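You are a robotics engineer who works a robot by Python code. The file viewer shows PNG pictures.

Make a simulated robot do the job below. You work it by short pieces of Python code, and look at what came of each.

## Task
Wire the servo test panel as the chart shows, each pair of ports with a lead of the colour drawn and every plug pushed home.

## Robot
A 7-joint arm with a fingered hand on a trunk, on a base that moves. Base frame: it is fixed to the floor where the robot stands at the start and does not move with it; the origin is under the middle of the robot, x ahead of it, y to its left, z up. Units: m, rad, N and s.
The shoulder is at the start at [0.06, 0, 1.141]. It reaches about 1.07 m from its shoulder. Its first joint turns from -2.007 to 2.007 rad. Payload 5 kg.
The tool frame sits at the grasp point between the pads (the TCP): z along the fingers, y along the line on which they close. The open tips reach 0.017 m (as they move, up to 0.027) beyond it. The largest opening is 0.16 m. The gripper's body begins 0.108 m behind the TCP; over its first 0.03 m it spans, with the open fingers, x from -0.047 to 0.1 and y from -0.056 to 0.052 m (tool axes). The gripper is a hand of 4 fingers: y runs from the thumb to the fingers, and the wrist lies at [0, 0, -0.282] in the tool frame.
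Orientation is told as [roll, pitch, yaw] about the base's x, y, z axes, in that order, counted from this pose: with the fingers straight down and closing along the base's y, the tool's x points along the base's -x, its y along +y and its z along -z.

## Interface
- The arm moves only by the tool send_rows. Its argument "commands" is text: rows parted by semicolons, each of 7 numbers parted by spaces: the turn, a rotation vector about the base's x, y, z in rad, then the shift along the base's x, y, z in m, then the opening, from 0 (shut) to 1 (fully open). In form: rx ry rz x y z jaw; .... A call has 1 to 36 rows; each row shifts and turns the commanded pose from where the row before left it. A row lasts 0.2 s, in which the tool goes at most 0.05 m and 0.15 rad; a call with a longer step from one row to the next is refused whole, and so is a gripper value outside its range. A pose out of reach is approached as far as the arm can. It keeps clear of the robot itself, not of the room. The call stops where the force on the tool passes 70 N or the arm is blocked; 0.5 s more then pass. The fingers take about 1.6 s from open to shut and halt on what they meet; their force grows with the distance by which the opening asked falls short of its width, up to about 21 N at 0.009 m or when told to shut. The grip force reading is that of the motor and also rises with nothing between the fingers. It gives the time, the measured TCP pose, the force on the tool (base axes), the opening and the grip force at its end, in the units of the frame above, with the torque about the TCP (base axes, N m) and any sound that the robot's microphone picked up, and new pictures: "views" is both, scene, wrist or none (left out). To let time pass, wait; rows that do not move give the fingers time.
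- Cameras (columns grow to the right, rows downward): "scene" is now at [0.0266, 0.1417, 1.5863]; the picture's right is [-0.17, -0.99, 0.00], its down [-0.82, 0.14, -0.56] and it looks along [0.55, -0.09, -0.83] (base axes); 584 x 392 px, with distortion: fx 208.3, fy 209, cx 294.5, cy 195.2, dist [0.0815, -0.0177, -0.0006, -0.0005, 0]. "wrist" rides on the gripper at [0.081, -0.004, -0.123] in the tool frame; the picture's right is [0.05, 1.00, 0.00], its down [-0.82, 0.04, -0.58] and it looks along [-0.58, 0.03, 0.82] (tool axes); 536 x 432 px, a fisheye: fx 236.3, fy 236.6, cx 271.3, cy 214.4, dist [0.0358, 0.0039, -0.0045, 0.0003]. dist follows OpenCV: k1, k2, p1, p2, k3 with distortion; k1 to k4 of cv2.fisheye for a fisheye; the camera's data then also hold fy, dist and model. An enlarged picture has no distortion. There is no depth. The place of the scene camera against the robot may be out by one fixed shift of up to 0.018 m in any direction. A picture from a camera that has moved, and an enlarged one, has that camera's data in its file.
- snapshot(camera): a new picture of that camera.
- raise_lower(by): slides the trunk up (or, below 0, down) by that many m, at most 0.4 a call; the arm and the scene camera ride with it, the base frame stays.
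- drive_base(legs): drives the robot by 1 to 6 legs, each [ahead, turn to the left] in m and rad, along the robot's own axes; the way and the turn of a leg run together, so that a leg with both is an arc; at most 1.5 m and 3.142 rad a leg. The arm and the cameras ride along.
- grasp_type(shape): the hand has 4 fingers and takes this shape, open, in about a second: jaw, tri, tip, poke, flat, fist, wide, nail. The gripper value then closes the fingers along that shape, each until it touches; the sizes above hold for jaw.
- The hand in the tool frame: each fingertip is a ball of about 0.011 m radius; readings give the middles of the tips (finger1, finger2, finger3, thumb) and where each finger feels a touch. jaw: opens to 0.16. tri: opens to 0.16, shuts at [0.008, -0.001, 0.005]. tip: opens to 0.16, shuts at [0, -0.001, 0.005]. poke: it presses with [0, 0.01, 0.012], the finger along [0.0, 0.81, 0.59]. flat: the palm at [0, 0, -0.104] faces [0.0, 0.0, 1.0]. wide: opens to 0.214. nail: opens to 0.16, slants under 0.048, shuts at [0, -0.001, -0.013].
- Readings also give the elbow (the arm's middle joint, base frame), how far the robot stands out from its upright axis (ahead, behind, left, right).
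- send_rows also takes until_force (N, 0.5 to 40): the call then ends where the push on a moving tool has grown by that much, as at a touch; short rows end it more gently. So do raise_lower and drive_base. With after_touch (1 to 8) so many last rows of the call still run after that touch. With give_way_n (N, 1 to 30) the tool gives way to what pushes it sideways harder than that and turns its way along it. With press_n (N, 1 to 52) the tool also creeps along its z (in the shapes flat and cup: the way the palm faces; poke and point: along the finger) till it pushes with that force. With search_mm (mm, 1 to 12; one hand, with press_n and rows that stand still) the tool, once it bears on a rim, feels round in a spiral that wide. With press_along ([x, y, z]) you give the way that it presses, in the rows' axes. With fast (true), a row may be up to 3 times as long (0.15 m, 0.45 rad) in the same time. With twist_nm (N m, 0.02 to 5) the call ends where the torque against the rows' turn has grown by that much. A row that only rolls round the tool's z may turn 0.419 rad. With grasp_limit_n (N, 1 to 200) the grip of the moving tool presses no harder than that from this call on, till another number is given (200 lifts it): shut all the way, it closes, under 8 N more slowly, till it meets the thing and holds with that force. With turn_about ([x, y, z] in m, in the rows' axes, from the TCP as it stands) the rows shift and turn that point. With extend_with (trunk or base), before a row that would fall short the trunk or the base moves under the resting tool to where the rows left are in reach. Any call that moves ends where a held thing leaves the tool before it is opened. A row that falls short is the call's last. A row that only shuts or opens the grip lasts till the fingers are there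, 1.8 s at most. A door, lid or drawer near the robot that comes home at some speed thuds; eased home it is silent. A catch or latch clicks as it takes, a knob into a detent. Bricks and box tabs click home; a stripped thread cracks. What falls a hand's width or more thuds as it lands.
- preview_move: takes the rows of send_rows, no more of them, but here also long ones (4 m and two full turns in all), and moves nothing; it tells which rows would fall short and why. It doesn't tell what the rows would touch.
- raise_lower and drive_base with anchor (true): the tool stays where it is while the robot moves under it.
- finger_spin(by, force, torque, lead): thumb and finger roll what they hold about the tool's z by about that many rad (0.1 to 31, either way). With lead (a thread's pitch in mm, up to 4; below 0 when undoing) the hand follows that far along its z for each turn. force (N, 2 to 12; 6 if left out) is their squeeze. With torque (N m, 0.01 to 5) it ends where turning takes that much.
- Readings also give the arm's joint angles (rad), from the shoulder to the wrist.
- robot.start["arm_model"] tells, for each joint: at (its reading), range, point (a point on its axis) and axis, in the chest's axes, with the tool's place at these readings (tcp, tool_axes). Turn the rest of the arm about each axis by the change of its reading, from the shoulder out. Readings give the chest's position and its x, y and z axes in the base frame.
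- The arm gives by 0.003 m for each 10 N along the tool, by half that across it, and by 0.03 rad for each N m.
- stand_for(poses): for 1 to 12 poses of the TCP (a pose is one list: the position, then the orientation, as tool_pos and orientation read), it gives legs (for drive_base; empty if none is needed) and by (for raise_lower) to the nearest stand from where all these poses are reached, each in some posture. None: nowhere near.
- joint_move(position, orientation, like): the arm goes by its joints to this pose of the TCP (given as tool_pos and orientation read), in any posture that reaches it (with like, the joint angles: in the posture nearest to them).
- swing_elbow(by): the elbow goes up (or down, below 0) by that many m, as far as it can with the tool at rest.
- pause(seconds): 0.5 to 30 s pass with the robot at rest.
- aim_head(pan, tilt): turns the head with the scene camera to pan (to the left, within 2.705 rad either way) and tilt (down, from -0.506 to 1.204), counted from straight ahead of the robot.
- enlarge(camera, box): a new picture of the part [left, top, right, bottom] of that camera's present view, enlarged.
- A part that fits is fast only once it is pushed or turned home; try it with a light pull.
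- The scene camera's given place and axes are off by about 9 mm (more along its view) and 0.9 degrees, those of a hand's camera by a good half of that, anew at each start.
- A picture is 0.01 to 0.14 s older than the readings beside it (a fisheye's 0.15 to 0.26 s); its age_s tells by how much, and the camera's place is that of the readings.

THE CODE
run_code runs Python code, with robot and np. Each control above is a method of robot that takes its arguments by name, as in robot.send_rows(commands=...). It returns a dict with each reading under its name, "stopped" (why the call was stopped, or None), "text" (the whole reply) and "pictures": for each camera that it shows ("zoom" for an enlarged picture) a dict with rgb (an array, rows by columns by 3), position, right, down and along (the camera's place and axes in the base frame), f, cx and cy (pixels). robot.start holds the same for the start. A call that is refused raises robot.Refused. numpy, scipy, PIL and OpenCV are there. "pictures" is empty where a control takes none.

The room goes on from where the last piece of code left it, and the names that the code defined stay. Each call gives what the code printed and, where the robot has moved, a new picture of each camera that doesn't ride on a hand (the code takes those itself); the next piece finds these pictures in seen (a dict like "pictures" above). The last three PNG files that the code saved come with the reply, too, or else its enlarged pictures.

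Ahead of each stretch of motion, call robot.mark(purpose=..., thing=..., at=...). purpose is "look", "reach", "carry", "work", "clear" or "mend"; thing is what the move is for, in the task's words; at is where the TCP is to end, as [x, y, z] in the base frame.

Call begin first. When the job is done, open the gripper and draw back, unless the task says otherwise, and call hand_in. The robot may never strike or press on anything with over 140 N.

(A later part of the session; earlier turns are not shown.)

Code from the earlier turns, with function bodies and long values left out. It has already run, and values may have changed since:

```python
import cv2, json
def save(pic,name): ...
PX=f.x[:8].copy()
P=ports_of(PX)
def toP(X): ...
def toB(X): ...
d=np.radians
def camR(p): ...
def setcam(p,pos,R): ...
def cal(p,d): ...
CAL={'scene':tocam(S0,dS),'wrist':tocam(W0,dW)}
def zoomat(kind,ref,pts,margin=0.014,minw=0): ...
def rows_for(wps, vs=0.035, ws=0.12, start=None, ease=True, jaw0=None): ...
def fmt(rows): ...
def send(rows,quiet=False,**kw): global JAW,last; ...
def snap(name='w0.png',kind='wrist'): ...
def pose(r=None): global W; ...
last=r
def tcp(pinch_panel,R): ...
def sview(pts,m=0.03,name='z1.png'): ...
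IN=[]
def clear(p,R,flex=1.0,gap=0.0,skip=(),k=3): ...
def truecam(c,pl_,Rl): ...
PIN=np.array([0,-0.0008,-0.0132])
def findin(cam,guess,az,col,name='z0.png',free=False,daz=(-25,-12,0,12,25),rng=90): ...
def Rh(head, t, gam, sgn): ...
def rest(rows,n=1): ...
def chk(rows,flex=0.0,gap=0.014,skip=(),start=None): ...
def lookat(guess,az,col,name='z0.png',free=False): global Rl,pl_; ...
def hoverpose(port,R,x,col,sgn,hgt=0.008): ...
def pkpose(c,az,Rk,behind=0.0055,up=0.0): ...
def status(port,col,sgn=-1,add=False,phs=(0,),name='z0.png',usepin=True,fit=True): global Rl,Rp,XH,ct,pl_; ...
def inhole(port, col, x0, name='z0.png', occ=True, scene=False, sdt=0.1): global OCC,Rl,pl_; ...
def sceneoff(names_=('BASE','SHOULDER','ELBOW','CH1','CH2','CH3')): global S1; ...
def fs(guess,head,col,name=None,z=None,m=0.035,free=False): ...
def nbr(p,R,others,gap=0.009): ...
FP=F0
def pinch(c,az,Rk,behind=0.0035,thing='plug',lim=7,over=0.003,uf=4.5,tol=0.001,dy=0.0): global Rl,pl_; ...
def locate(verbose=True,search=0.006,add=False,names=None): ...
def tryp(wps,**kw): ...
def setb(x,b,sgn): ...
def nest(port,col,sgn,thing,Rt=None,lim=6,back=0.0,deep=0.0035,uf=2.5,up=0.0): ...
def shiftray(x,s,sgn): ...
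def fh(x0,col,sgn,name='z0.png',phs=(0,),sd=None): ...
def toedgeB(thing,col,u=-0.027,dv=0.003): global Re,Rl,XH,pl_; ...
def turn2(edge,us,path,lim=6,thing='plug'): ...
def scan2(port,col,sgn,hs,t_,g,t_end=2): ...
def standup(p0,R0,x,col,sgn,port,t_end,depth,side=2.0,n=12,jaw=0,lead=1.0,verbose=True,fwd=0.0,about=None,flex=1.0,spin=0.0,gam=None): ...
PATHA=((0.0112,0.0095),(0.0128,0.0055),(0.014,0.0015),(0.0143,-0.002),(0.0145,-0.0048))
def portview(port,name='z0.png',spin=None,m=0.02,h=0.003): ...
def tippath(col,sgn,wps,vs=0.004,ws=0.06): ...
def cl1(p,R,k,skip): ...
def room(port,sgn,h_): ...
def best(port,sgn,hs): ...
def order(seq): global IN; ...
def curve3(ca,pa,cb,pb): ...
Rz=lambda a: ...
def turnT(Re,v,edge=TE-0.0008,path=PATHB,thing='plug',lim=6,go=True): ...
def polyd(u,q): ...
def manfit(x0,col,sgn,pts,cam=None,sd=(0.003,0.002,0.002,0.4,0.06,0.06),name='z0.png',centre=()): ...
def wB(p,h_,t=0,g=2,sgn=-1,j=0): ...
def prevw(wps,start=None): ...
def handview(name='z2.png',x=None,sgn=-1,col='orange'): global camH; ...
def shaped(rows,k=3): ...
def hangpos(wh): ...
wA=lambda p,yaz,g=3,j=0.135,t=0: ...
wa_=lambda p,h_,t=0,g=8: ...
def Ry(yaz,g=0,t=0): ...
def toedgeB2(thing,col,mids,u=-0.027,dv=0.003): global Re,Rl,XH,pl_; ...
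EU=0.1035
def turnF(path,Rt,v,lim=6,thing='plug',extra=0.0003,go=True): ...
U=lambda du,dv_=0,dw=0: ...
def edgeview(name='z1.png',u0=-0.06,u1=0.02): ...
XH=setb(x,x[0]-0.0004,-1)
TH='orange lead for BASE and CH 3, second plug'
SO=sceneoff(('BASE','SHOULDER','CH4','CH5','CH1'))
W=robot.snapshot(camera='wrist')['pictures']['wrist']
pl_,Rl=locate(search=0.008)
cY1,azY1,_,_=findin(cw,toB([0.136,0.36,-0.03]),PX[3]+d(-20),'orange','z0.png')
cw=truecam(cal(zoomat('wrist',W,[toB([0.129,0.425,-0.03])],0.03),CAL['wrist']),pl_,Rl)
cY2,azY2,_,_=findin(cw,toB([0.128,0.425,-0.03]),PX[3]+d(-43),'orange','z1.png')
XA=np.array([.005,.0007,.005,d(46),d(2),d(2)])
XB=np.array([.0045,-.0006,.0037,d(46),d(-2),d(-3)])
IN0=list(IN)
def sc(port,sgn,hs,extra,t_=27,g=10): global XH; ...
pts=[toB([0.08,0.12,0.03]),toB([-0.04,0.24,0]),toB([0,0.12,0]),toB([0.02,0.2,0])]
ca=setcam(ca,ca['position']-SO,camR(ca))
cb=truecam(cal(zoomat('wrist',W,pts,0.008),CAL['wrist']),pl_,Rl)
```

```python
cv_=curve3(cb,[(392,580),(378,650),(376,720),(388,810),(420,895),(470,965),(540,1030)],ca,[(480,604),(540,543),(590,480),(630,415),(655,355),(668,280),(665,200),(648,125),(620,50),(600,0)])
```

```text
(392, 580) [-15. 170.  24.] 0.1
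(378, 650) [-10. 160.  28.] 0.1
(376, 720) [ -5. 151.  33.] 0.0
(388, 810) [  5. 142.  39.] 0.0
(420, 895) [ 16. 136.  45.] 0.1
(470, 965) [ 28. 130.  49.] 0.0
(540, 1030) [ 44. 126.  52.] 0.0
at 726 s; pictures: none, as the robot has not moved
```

```python
SO=sceneoff(('BASE','SHOULDER','CH4','CH5','CH1'))
c,az=fs(toB([-0.031,0.373,-0.03]),110,'orange',name='z1.png',m=0.03); hk=np.degrees(az-PX[3])
Rk=Rh(hk,0,3,1); pk=pkpose(c,az,Rk,0.004,0.016); kp=toP(pk+Rk@PIN)
r1=tryp([wA(kp+[0.005,-0.01,0.04],hk-84),(pk,Rk,0.135)],jaw0=0.2,ws=0.135); chk(r1,flex=0,gap=0.012)
robot.mark(purpose='reach',thing=TH,at=list(pk)); send(r1)
c,az,_,_=lookat(c,az,'orange'); snap('w0.png'); print(last['fingertips'])
```

```text
scene off [-0.8  0.4  0. ] 5
orange at [-31.5 373.5 -30. ] heading 103.4 pitch 0.0 roll 0.0 n 77 score 67
8 every row is in reach

n 8 clear [('nail/table', 14.3), ('nail/table', 26.7), ('nail/table', 49.9)] end nail/table 14.3
stop:  | t 727.8 TCP [-0.028   0.3701 -0.0198] F [-0.1  0.1 -1. ] M [ 0.01 -0.01  0.  ] gap 0.0211 grip 0.0 q [-0.3   0.68  0.75  2.2  -1.13  0.66  0.94]
   mean force: [0.25, 0.02, -0.86] | stops so far: 1, the hardest at 75 N
rings 7 shift [ 0.5 -0.6 -1.7] rot [ 0.3 -0.1 -1.3] rms 0.33
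orange at [-31.7 373.5 -30. ] heading 103.6 pitch -0.0 roll 0.0 n 166 score 161
[[0.0298, 0.125, -0.0153], [0.0003, 0.0214, -0.0121], [-0.0307, 0.1216, -0.0115], [-0.0004, -0.0231, -0.014]]
at 728 s; pictures: scene, z1.png, z0.png, w0.png
```

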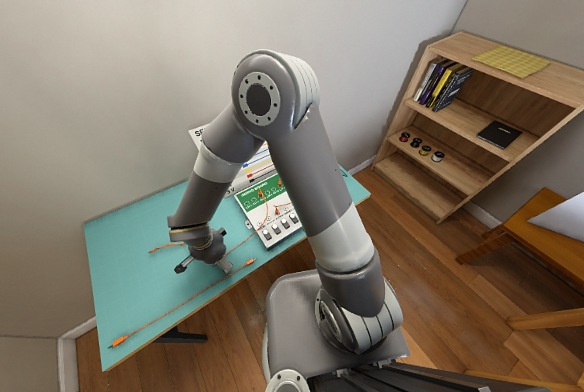

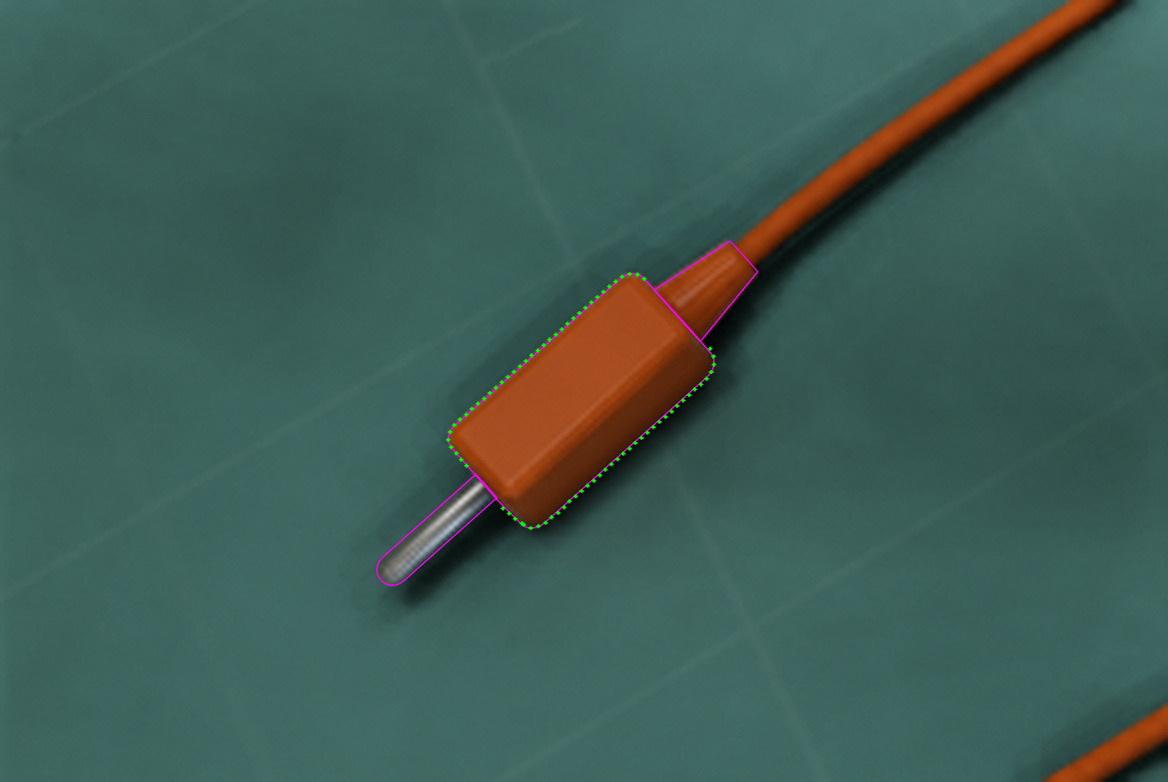

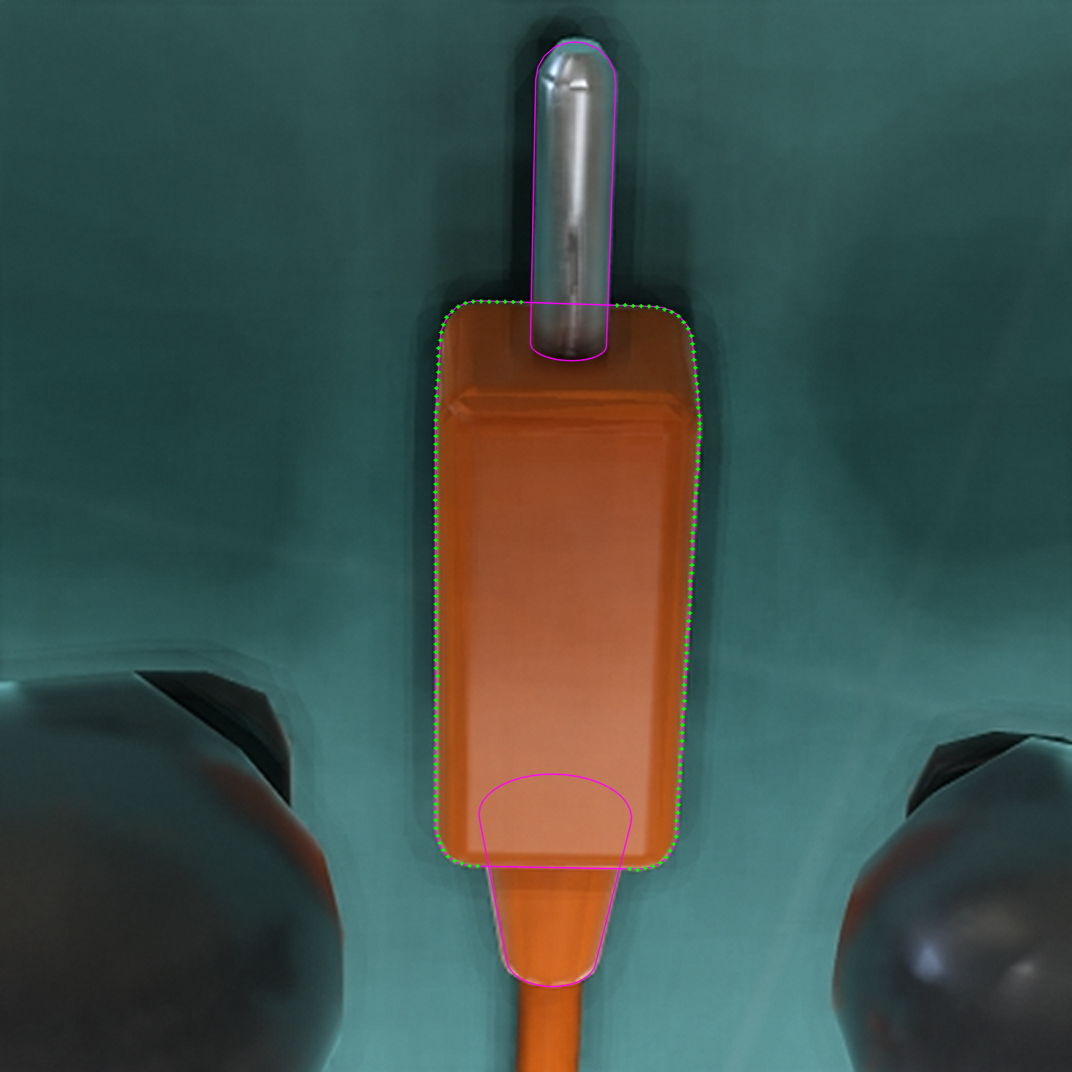

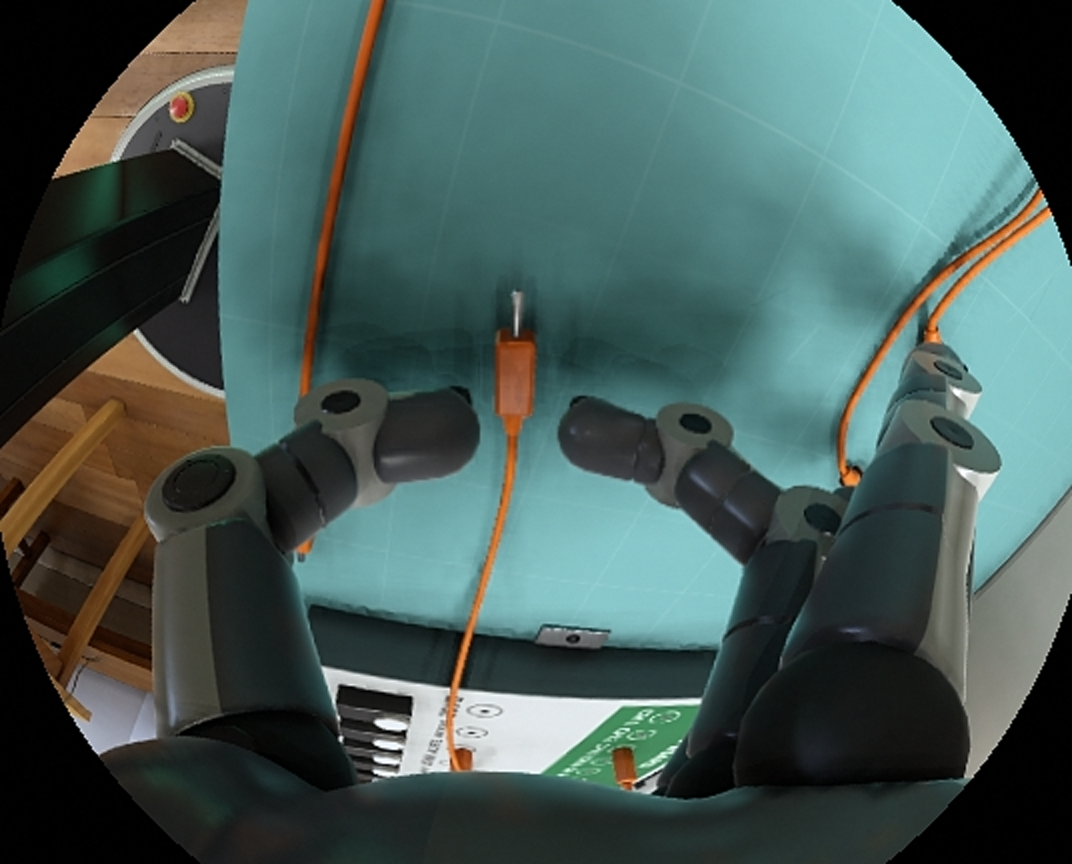

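```python
Rk=Rh(np.degrees(az-PX[3]),0,3,1)
ok=pinch(c,az,Rk,0.0042,TH)
if ok:
    XH=fh([0.004,0,0.005,0,0,0],'orange',1)
    pc,Rc=pose(); pp=toP(pc+Rc@PIN); Re=Rh(180,-3,8.5,1); pe=tcp([-EU-0.0105,0.141,0.0205],Re)
    wps=[wa_(pp+[0,0,0.02],105,0,6),wa_([-0.05,0.31,0.06],128,-1),wa_([-0.085,0.21,0.08],160,-3),wa_([-0.106,0.148,0.055],178,-3,8.5),wa_([-EU-0.0095,0.141,0.032],180,-3,8.5),(pe,Re,0)]
    rows=tryp(wps,vs=0.024,ws=0.1); chk(rows,flex=1,gap=0)
```

```text
stop: stopped in row 7: the force on the tool changed by as much as was aske | t 729.9 TCP [-0.0294  0.3711 -0.0373] F [-0.4 -1.1  3.2] M [0.   0.12 0.03] gap 0.0208 grip 0.1 q [-0.35  0.71  0.71  2.19 -1.16  0.63  0.99]
   touch: [-, -, -, [0.0002, -0.0237, -0.0022]] | stops so far: 1, the hardest at 75 N
above the aim by -1.3 mm
stop:  | t 731.2 TCP [-0.0286  0.3712 -0.0374] F [0.9 0.4 2. ] M [-0.   -0.24  0.03] gap 0.009 grip 6.7 q [-0.35  0.71  0.7   2.19 -1.17  0.63  1.  ]
   touch: [-, [0.0004, 0.0042, -0.0135], [-0.0299, 0.1103, 0.0054], [0.0001, -0.0084, -0.0134]] | stops so far: 1, the hardest at 75 N
in hand: behind 3.0 side 0.8 off 3.7 mm; pivot -3.4 yaw -0.8 roll 2.7 deg
20 every row is in reach

n 20 clear [('outer-1/table', -0.6), ('nail/panel', 7.2), ('nail/panel', 14.2)] end nail/panel 7.2
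at 731 s; pictures: scene, z0.png
```

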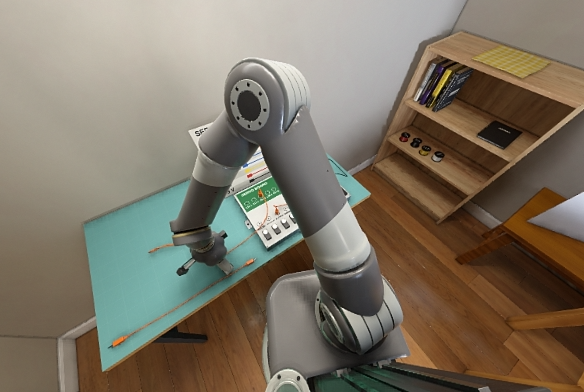

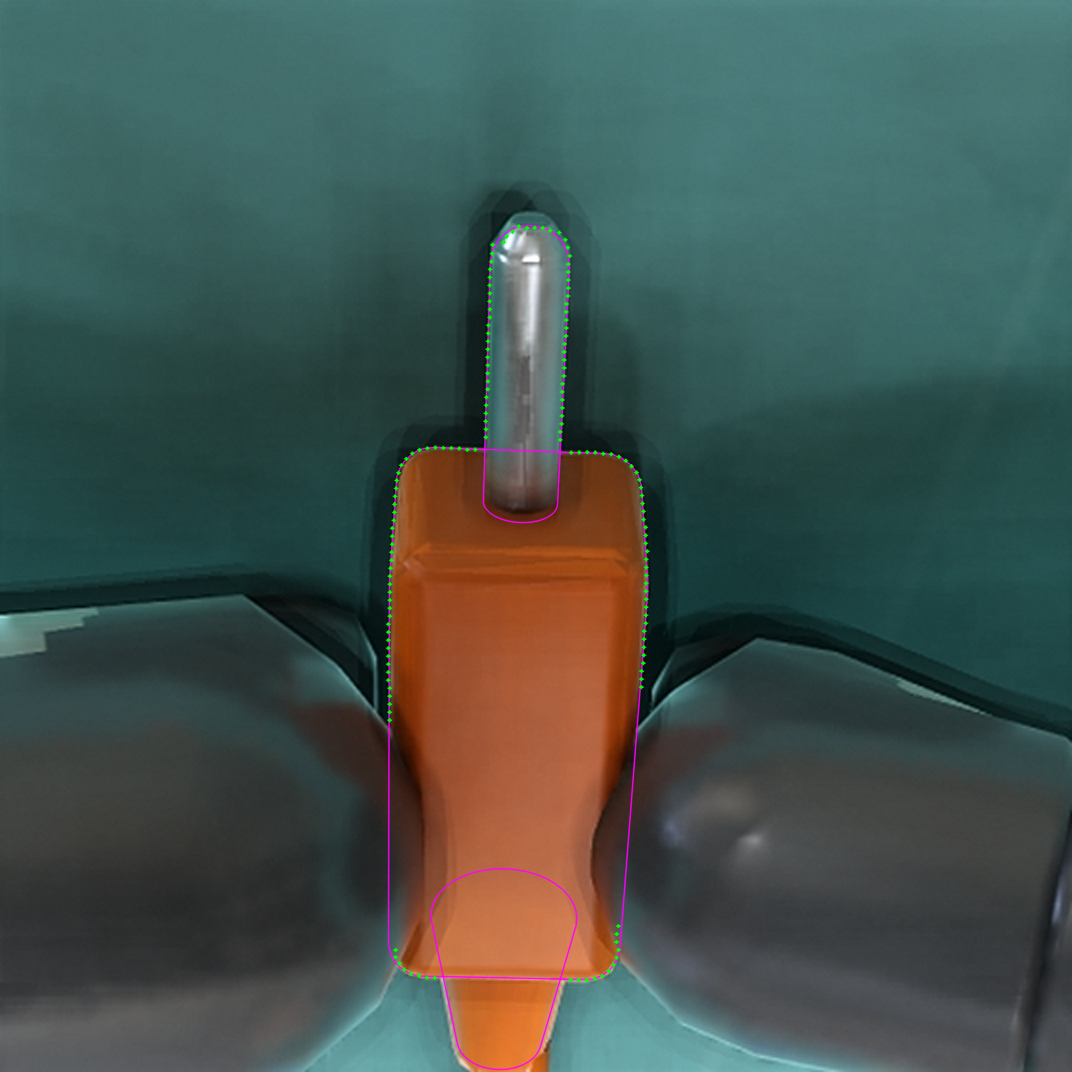

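```python
robot.mark(purpose='carry',thing=TH,at=list(pe))
r=send(rows,grasp_limit_n=7); XH=fh(XH,'orange',1,name='z1.png'); pl_,Rl=locate(); print(toP(pl_+Rl@PIN)); snap('w0.png')
```

```text
stop:  | t 735.3 TCP [-0.1165  0.1414  0.0057] F [ 0.2  0.4 -0.3] M [ 0.01 -0.01 -0.02] gap 0.0084 grip 7.0 q [ 0.85  0.74  1.22  2.53 -1.21  0.78 -0.99]
   mean force: [-0.14, 0.1, -0.72] | touch: [-, [0.0001, 0.0038, -0.0126], -, [0.0004, -0.0073, -0.0141]] | stops so far: 1, the hardest at 75 N
in hand: behind 2.7 side 0.5 off 4.6 mm; pivot 0.5 yaw 0.0 roll 2.1 deg
rings 11 shift [ 0.  -1.2 -0.5] rot [ 0.7  2.3 -2.7] rms 0.31
[-0.11607609  0.13876374  0.01898794]
at 735 s; pictures: scene, z1.png, w0.png
```

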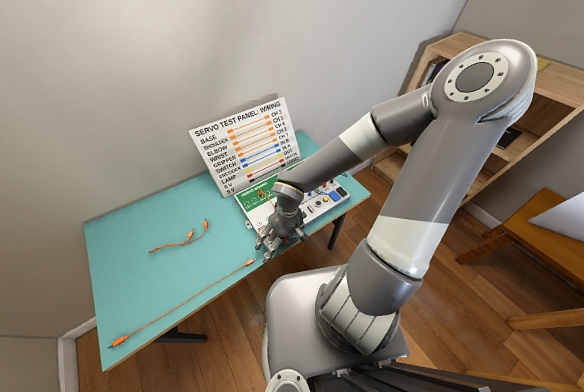

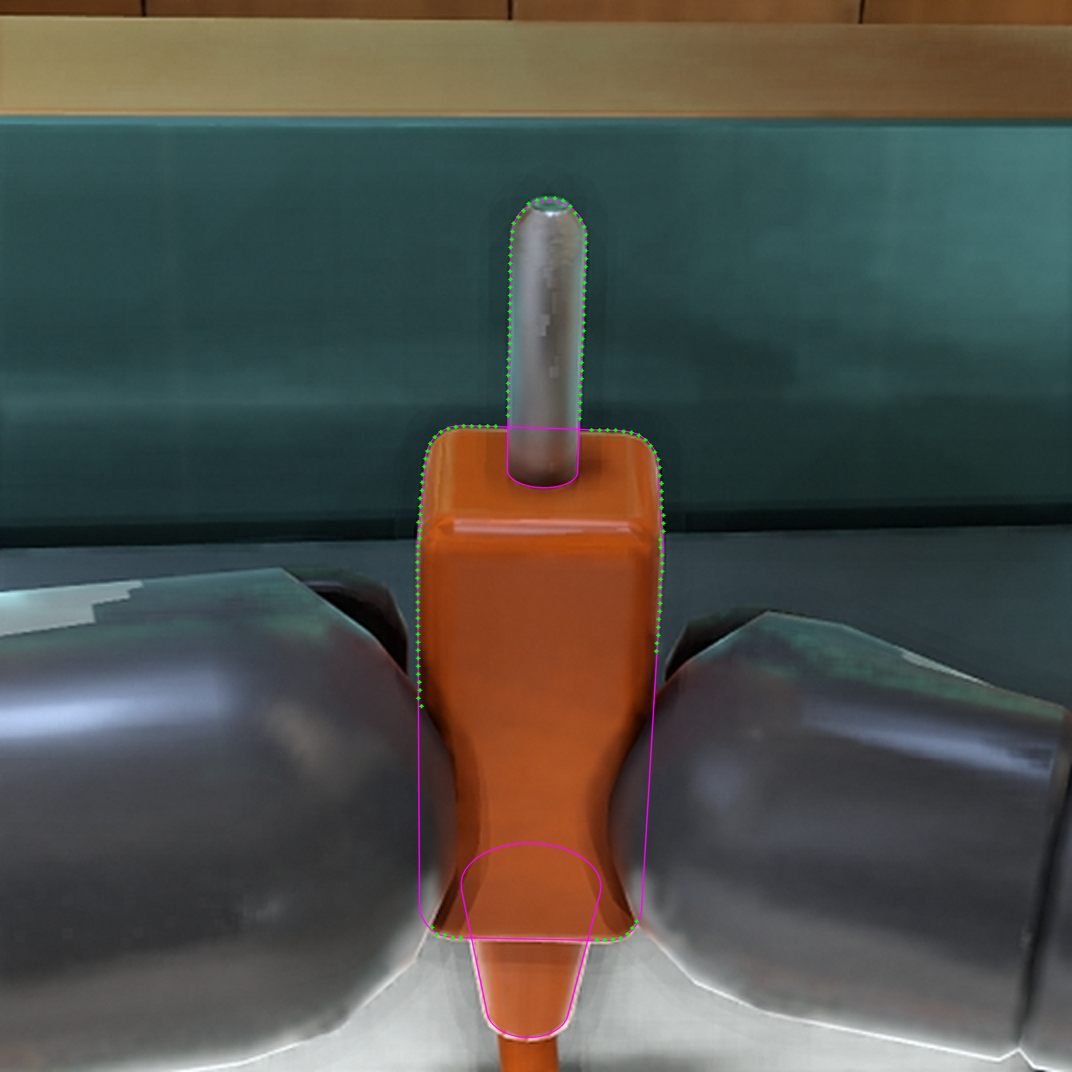

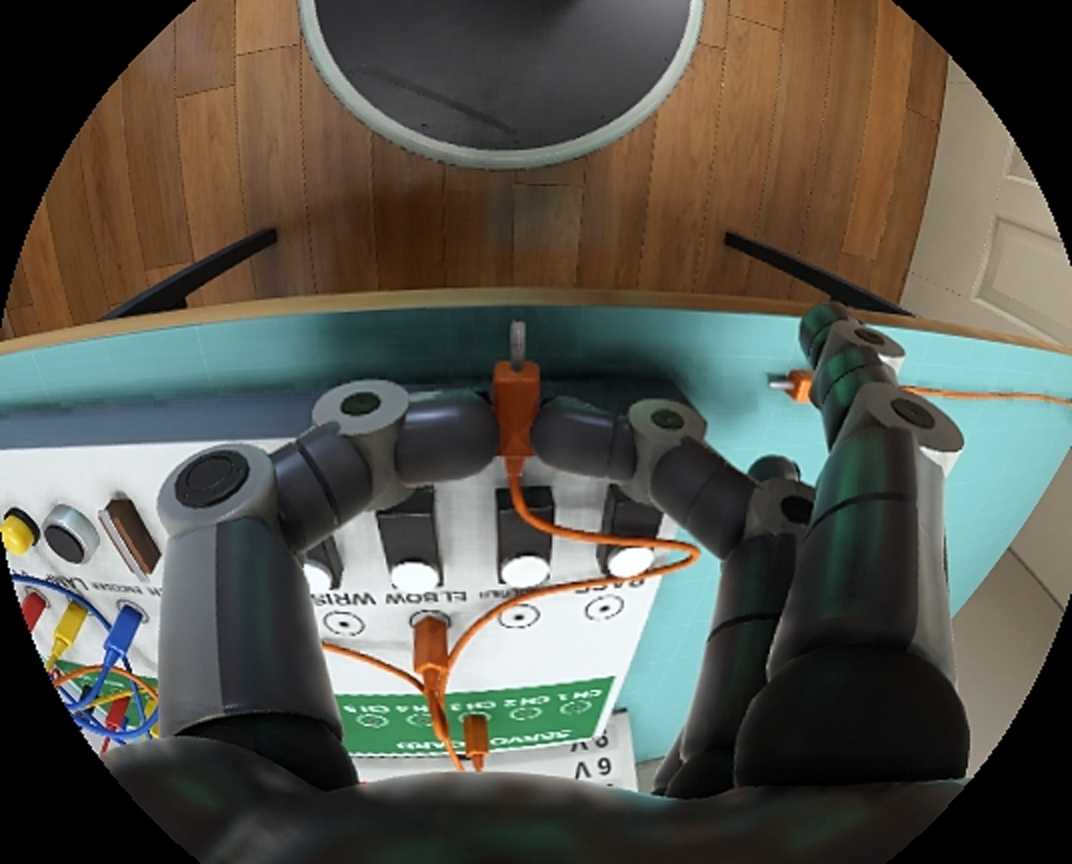

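```python
turnF(((0.0114,0.013),)+PATHA[:-1]+((0.0146,-0.0045),),Rh(180,-3,8.5,1),0.1385,thing=TH)
XH=fh([0.003,0,0.0052,d(47),0,d(2)],'orange',1,phs=(-8,0,8)); pl_,Rl=locate(); print(toP(pl_+Rl@PIN))
scan2('BASE','orange',1,(120,125,130,135,140,150),27,10)
```

```text
n 8 clear [('thumb/panel', -0.0), ('thumb/panel', 0.8), ('thumb/panel', 1.0)] end thumb/panel 1.3
every row is in reach
fingertips at the last pose, as now be
stop:  | t 737.1 TCP [-0.1177  0.1434 -0.0167] F [-1.2 -0.6  1.7] M [ 0.03  0.   -0.04] gap 0.0071 grip 5.6 q [ 0.77  0.77  1.12  2.53 -1.29  0.71 -0.9 ]
   mean force: [-0.91, -0.26, 0.42] | touch: [-, [0.0007, 0.0049, -0.0134], -, [0.0012, -0.0073, -0.0129]] | stops so far: 1, the hardest at 75 N
in hand: behind 3.8 side 0.2 off 4.8 mm; pivot 52.0 yaw 4.0 roll 1.4 deg
rings 10 shift [-0.  -0.9  0.3] rot [ 2.4 -1.8 -0.8] rms 0.34
[-0.11894816  0.13866748 -0.00347478]
120 nest [('thumb/parts', 2.9), ('nail/panel', 12.5)] in [('thumb/parts', 1.5), ('outer-1/panel', 2.6)] open [('thumb/parts', 1.0)] [('thumb/parts', 1.0)] press [('outer-1/panel', 8.9)]
125 nest [('thumb/parts', 5.3), ('nail/panel', 12.5)] in [('thumb/parts', 1.5), ('outer-1/panel', 4.2)] open [('thumb/parts', 2.4)] [('thumb/parts', 2.4)] press [('outer-1/panel', 9.6)]
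130 nest [('thumb/parts', 5.3), ('nail/panel', 12.5)] in [('thumb/parts', 3.4), ('nail/panel', 8.5)] open [('thumb/parts', 2.7)] [('thumb/parts', 2.7)] press [('outer-1/panel', 13.1)]
135 nest [('thumb/parts', 4.1), ('nail/panel', 12.5)] in [('thumb/parts', 4.5), ('nail/panel', 8.5)] open [('thumb/parts', 1.9)] [('thumb/parts', 1.9)] press [('thumb/parts', 15.4)]
140 nest [('thumb/parts', 1.5), ('nail/panel', 12.5)] in [('thumb/parts', 4.8), ('nail/panel', 8.5)] open [('thumb/parts', 2.4)] [('thumb/parts', 2.4)] press [('thumb/parts', 14.7)]
150 nest [('thumb/parts', 4.2), ('nail/panel', 12.5)] in [('thumb/parts', 2.8), ('nail/panel', 8.5)] open [('thumb/parts', 1.6)] [('thumb/parts', 1.6)] press [('thumb/parts', 15.5)]
at 737 s; pictures: scene, z0.png
```

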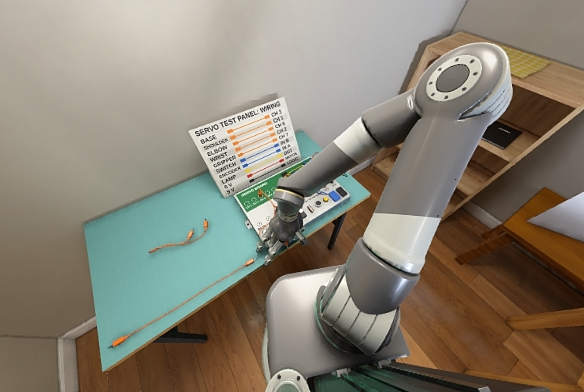

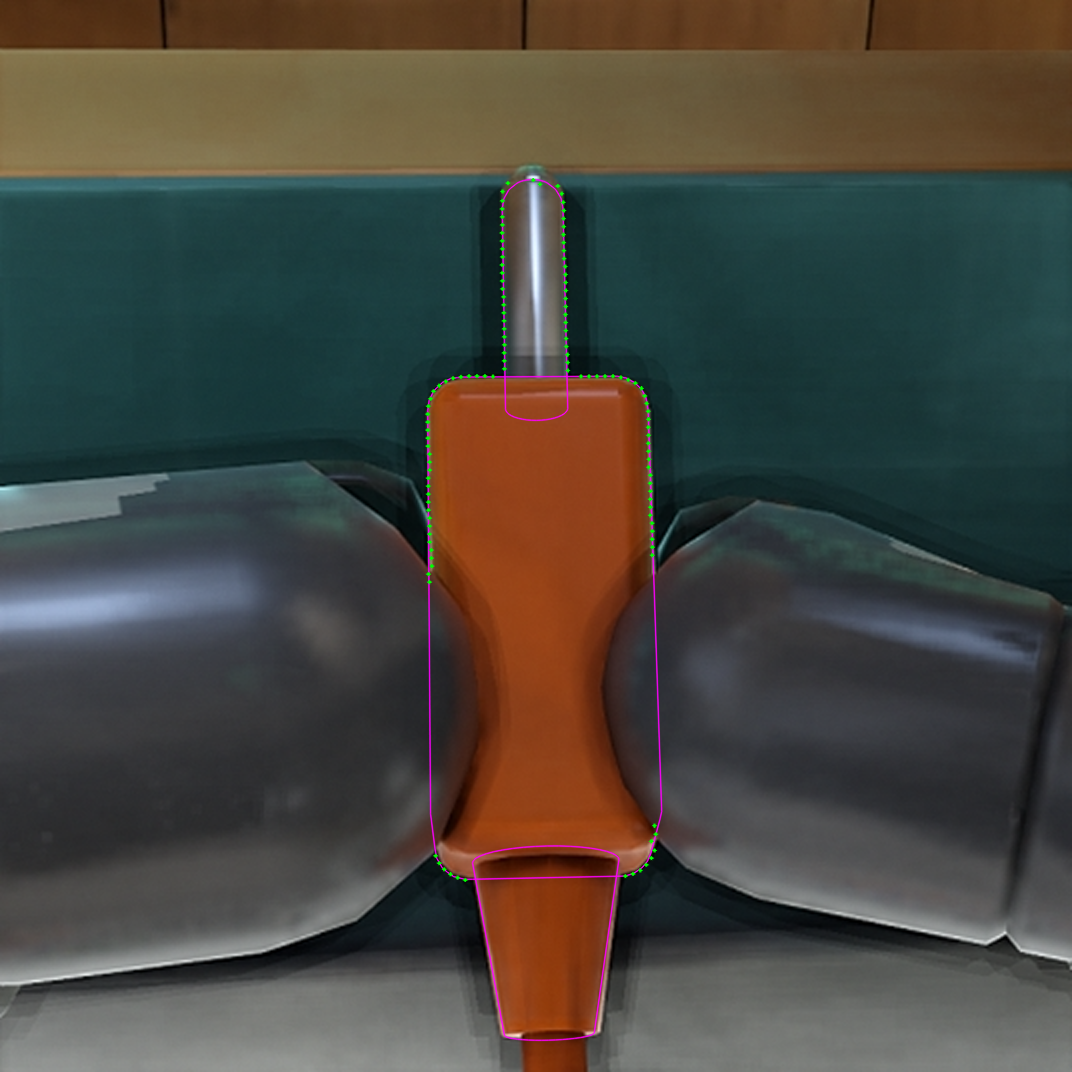

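```python
XH[3]=d(47); XH[0]=0.0032
port='BASE'; head=131
pc,Rc=pose(); pp=toP(pc+Rc@PIN)
Rp=Rh(head,27,10,1); ph=hoverpose(port,Rp,XH,'orange',1,0.016); php=toP(ph+Rp@PIN); print(php)
R1=Rh(180,-4,9,1); st=(tcp(pp+[-0.002,0,0.025],R1),R1)
ra=rows_for([(tcp(pp+[-0.002,0,0.003],R1),R1,0),(st[0],R1,0)],vs=0.01,ease=False)
wps=[wa_([-0.1,0.115,0.08],175,-4,10),wa_([-0.05,0.02,0.16],160,2,10),wa_([0.01,-0.05,0.185],142,10,10),wa_([0.04,0.04,0.165],133,20,10),wa_([0.03,0.135,0.125],head,26,10),wa_(php+[0.006,-0.006,0.028],head,27,10),(ph,Rp,0)]
rb=rows_for(wps,vs=0.029,ws=0.1,start=st); rows=rest(np.r_[ra,rb],2); t=robot.preview_move(commands=fmt(rows))['text']; print(len(rows),t[:200]); chk(rows,flex=1,gap=0)
if t.startswith('every'):
    robot.mark(purpose='carry',thing=TH,at=list(ph))
    send(rows,grasp_limit_n=5.5); XH=fh(XH,'orange',1,name='z1.png',phs=(-8,0,8)); status(port,'orange',1,fit=False); snap('w0.png'); portview(port)
```

```text
[1.19299050e-04 1.80426817e-01 4.45545245e-02]
28 every row is in reach
fingertips at the last pose, as now bent (base frame): [[0.615, 0.095, 0.888], [0.583, 0.012, 0.902], [0.656, 0.061, 0.915], [0.566, -0.011, 0.9]]
n 28 clear [('thumb/panel', 4.0), ('thumb/panel', 5.5), ('nail/panel', 12.9)] end thumb/parts 16.5
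stop:  | t 743.0 TCP [0.0074 0.1763 0.0314] F [-0.3 -0.7  0.2] M [ 0.01 -0.01  0.02] gap 0.0068 grip 5.2 q [ 0.13  0.51  0.92  2.52 -1.97  0.86  0.95]
   mean force: [-0.04, -0.06, -0.11] | touch: [-, [-0.0004, 0.0048, -0.0124], -, [0.0, -0.0064, -0.0143]] | stops so far: 1, the hardest at 75 N
in hand: behind 3.5 side 0.3 off 5.9 mm; pivot 44.1 yaw 3.6 roll 2.2 deg
rings 5 shift [-0.1 -1.5 -1.6] rot [ 1.6  0.  -0.2] rms 0.44
tip centre - hole (mm) [ 0.99 -1.14 13.03] axis [-0.138  0.309 -0.941] off vertical 19.8 [('thumb/parts', 13.6), ('nail/panel', 25.3), ('thumb/panel', 27.5)]
at 743 s; pictures: scene, z1.png, w0.png, z0.png
```

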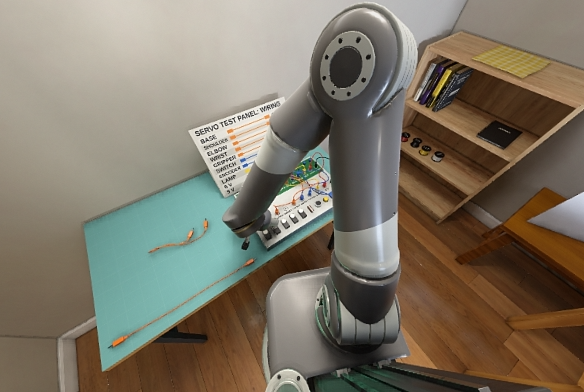

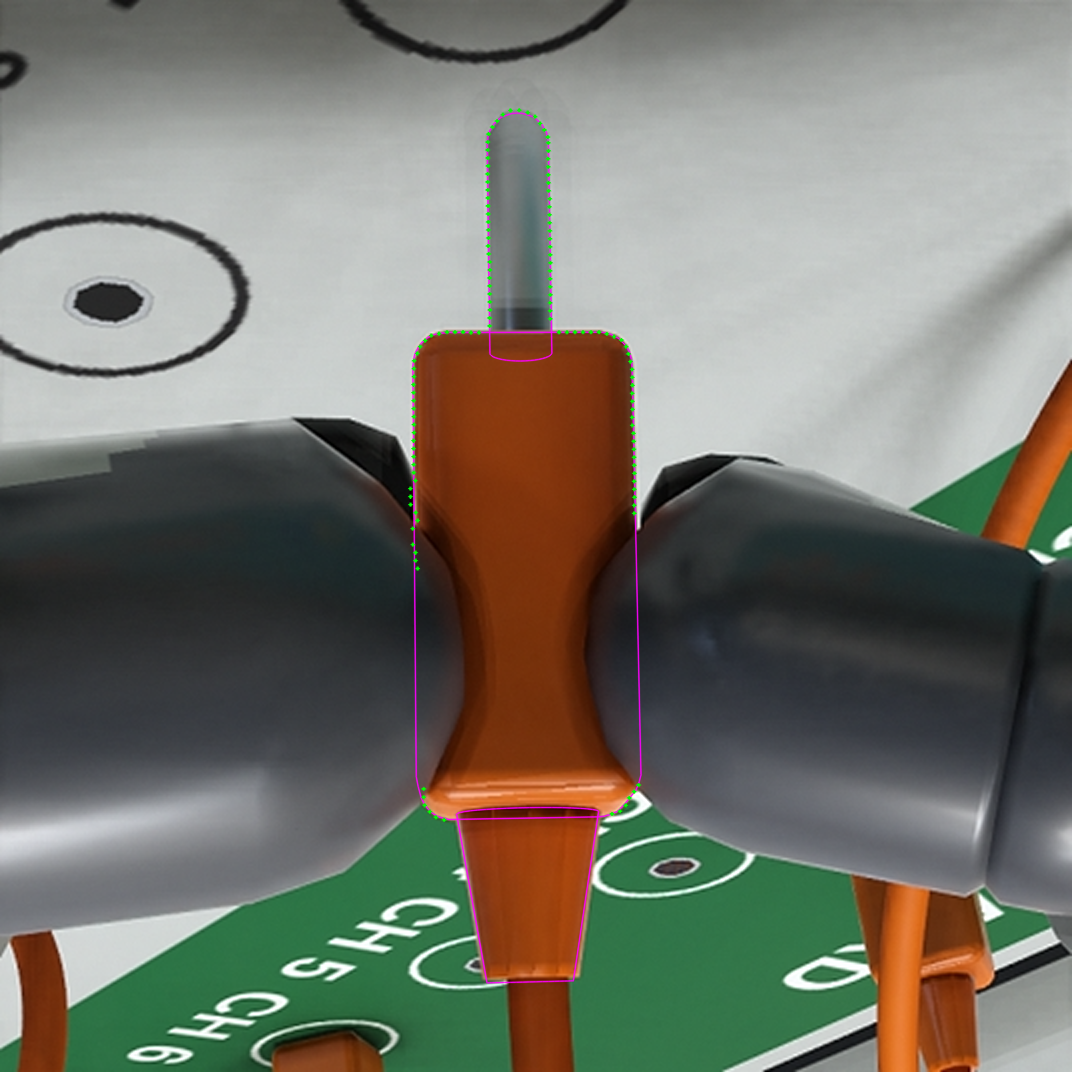

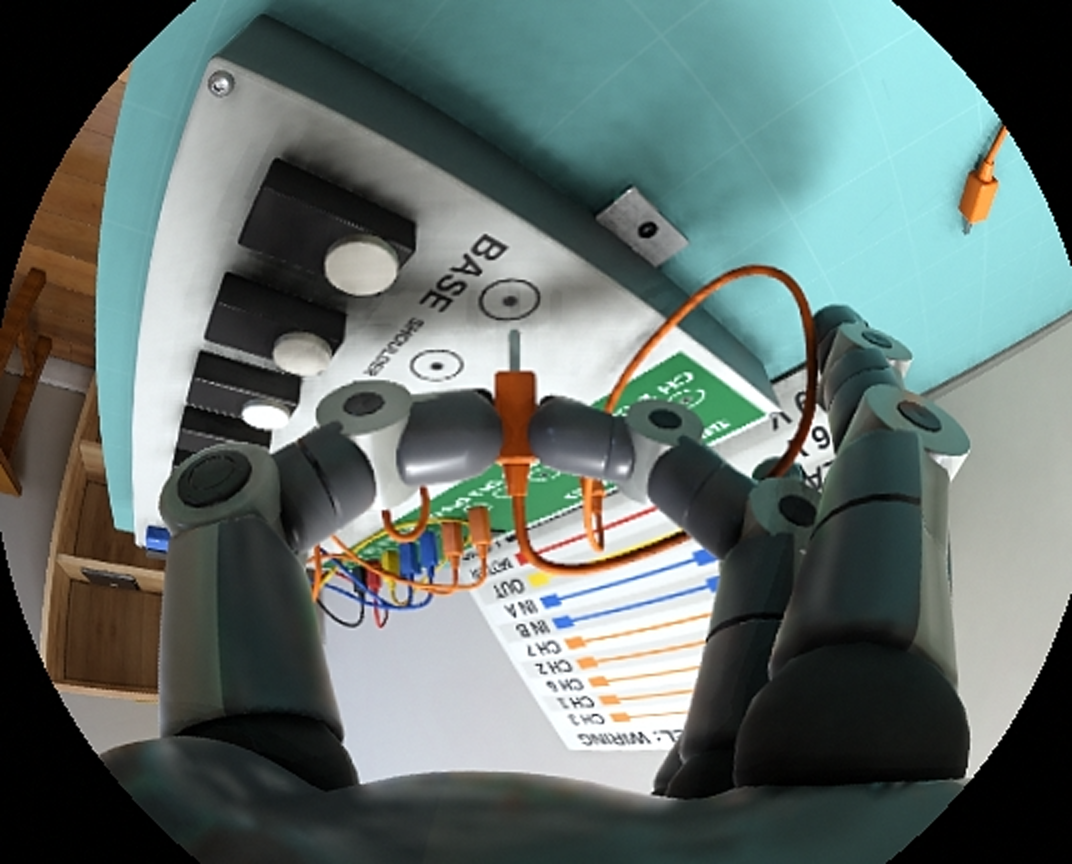

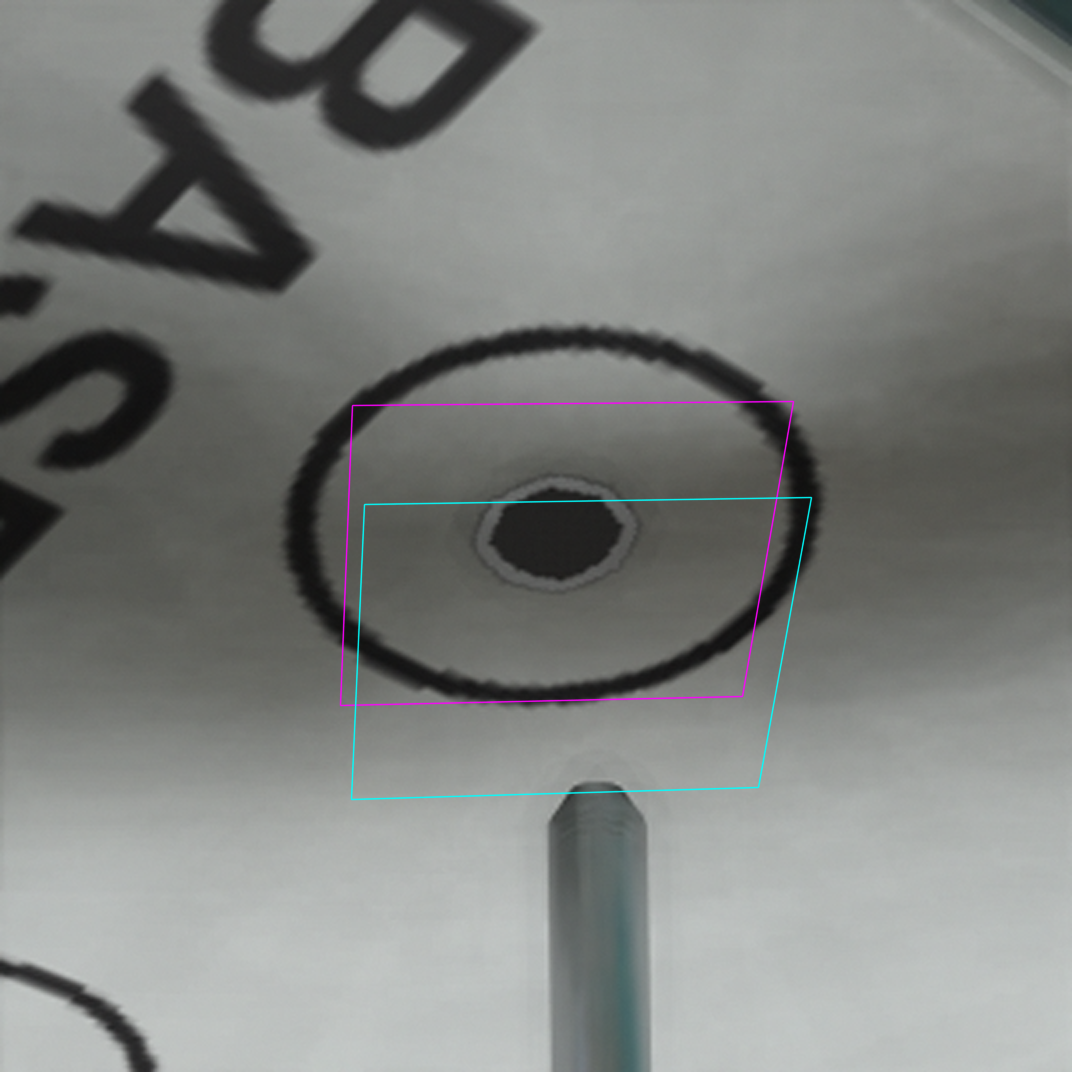

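```python
t=robot.preview_move(commands=fmt(np.array([[0,0,0,0,0,-0.01,0],[0,0,0,0,0,-0.01,0]])))['text']; print(t[:30])
if 'every row' in t:
    nest(port,'orange',1,TH,lim=5,uf=2.8); handview('z2.png',sgn=1)
```

```text
every row is in reach
fingerti
stop: stopped in row 9: the force on the tool changed by as much as was aske | t 745.3 TCP [0.0077 0.1794 0.0176] F [-0.9 -1.1  2.3] M [0.   0.   0.03] gap 0.0067 grip 5.2 q [ 0.1   0.56  0.89  2.52 -2.04  0.9   0.99]
   touch: [-, [0.0003, 0.0051, -0.0133], -, [0.0025, -0.0069, -0.0109]] | stops so far: 1, the hardest at 75 N
rings 6 shift [ 0.5 -1.6 -0.3] rot [ 1.2 -0.5 -0.7] rms 0.41
tip centre - hole (mm) [-0.29  0.55 -0.17] axis [-0.14   0.309 -0.941] off vertical 19.8 [('thumb/parts', 4.9), ('nail/panel', 12.1), ('thumb/panel', 14.3)]
at 745 s; pictures: scene, z0.png, z2.png
```

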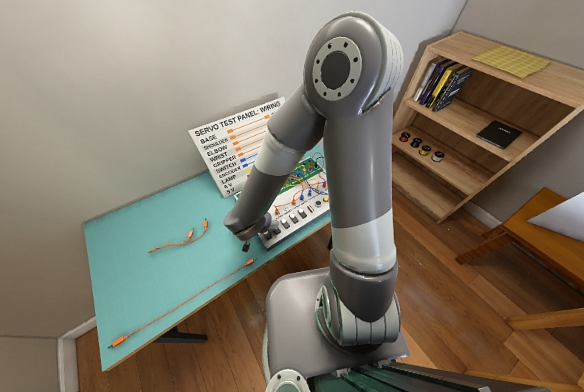

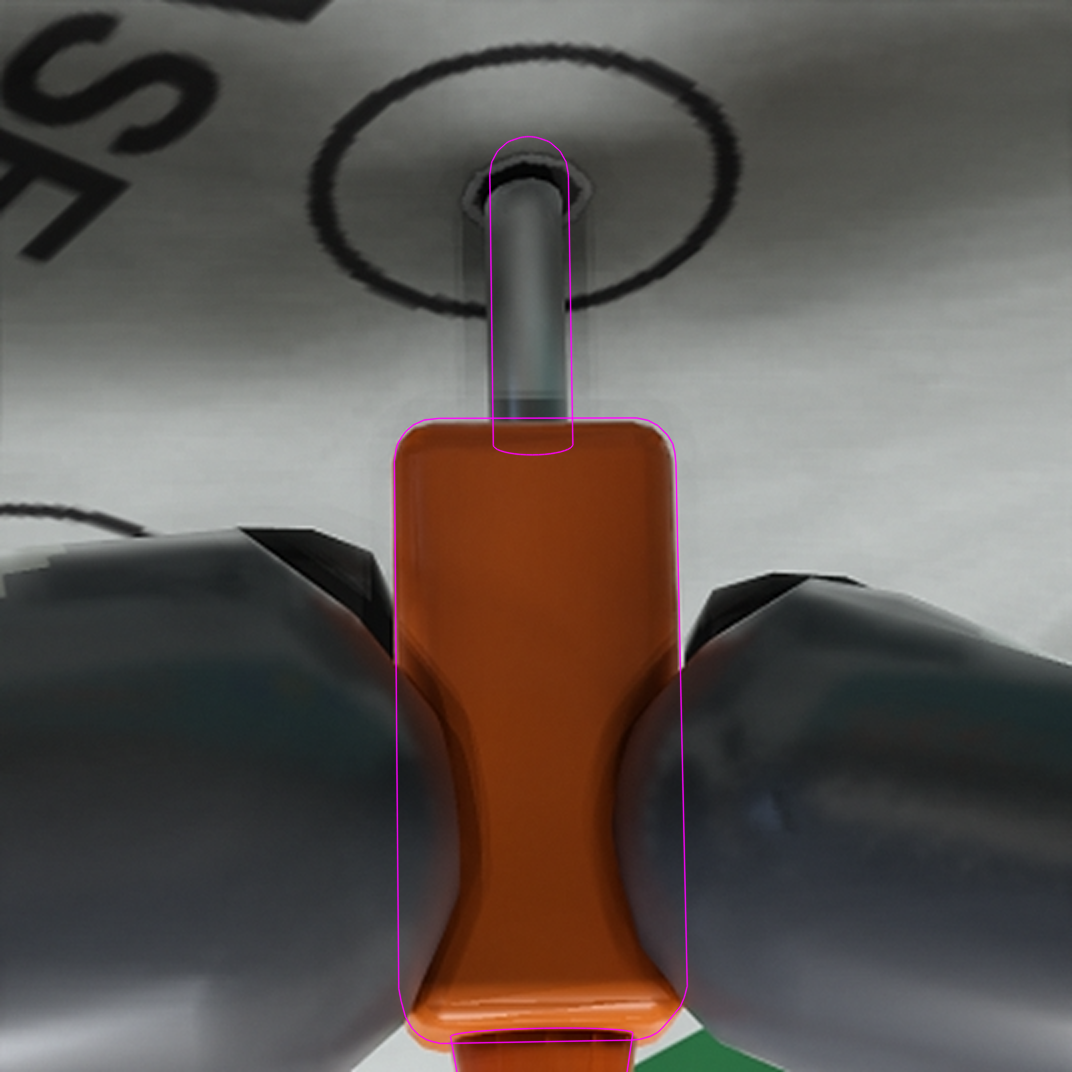

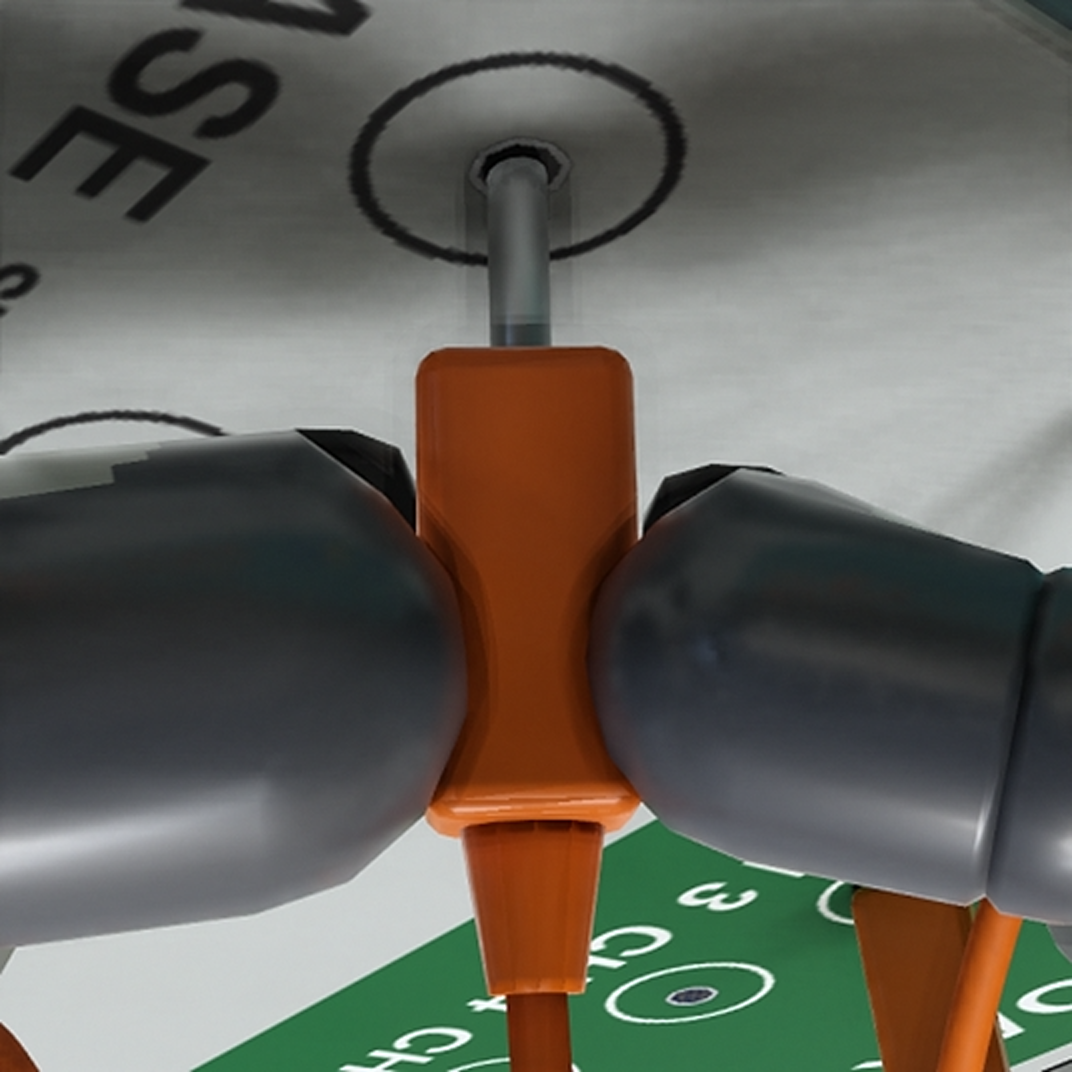

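```python
XH[4]+=d(0.4); XH=shiftray(XH,0.0006,1); XH[0]-=0.0002; status(port,'orange',1,fit=False)
rows,x1=standup(pl_,Rl,XH,'orange',1,port,2,0.002,gam=5.0); t=robot.preview_move(commands=fmt(rows))['text']; print(t[:30])
if t.startswith('every'):
    robot.mark(purpose='work',thing=TH,at=list(standup.end[0]))
    send(rest(rows,1),grasp_limit_n=5,until_force=7)
    xi=inhole(port,'orange',[0.0113,PX[3]+d(head),0,0],sdt=0.02); snap('w0.png')
```

```text
rings 6 shift [ 0.5 -1.6 -0.3] rot [ 1.1 -0.5 -0.7] rms 0.41
tip centre - hole (mm) [-0.04 -0.02 -0.28] axis [-0.145  0.304 -0.941] off vertical 19.7 [('thumb/parts', 4.9), ('nail/panel', 12.1), ('thumb/panel', 14.3)]
pivot by 44 side 0.5 [('thumb/parts', 4.9), ('thumb/parts', 6.3), ('thumb/parts', 7.4), ('thumb/parts', 7.0), ('thumb/parts', 6.6)] roll 5.0 | 5.5 lower: [('thumb/parts', 2.4), ('nail/panel', 7.5), ('thumb/panel', 9.3)] open [('thumb/parts', 1.7)] [('thumb/parts', 1.7)]
every row is in reach
fingerti
stop:  | t 748.3 TCP [-0.0014  0.1906  0.0152] F [-0.4 -0.8  1.1] M [0.01 0.02 0.  ] gap 0.0057 grip 4.9 q [ 0.43  0.69  1.08  2.32 -1.28  0.76  0.13]
   touch: [-, [-0.0003, 0.0044, -0.0129], -, [-0.0008, -0.0061, -0.0104]] | stops so far: 1, the hardest at 75 N
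BASE gap 11.16 mm spin 131 tilt u -0.3 v 1.2 deg n 97 score 64 pinch [-4.1  5.6 27.2]
at 748 s; pictures: scene, z0.png, w0.png
```

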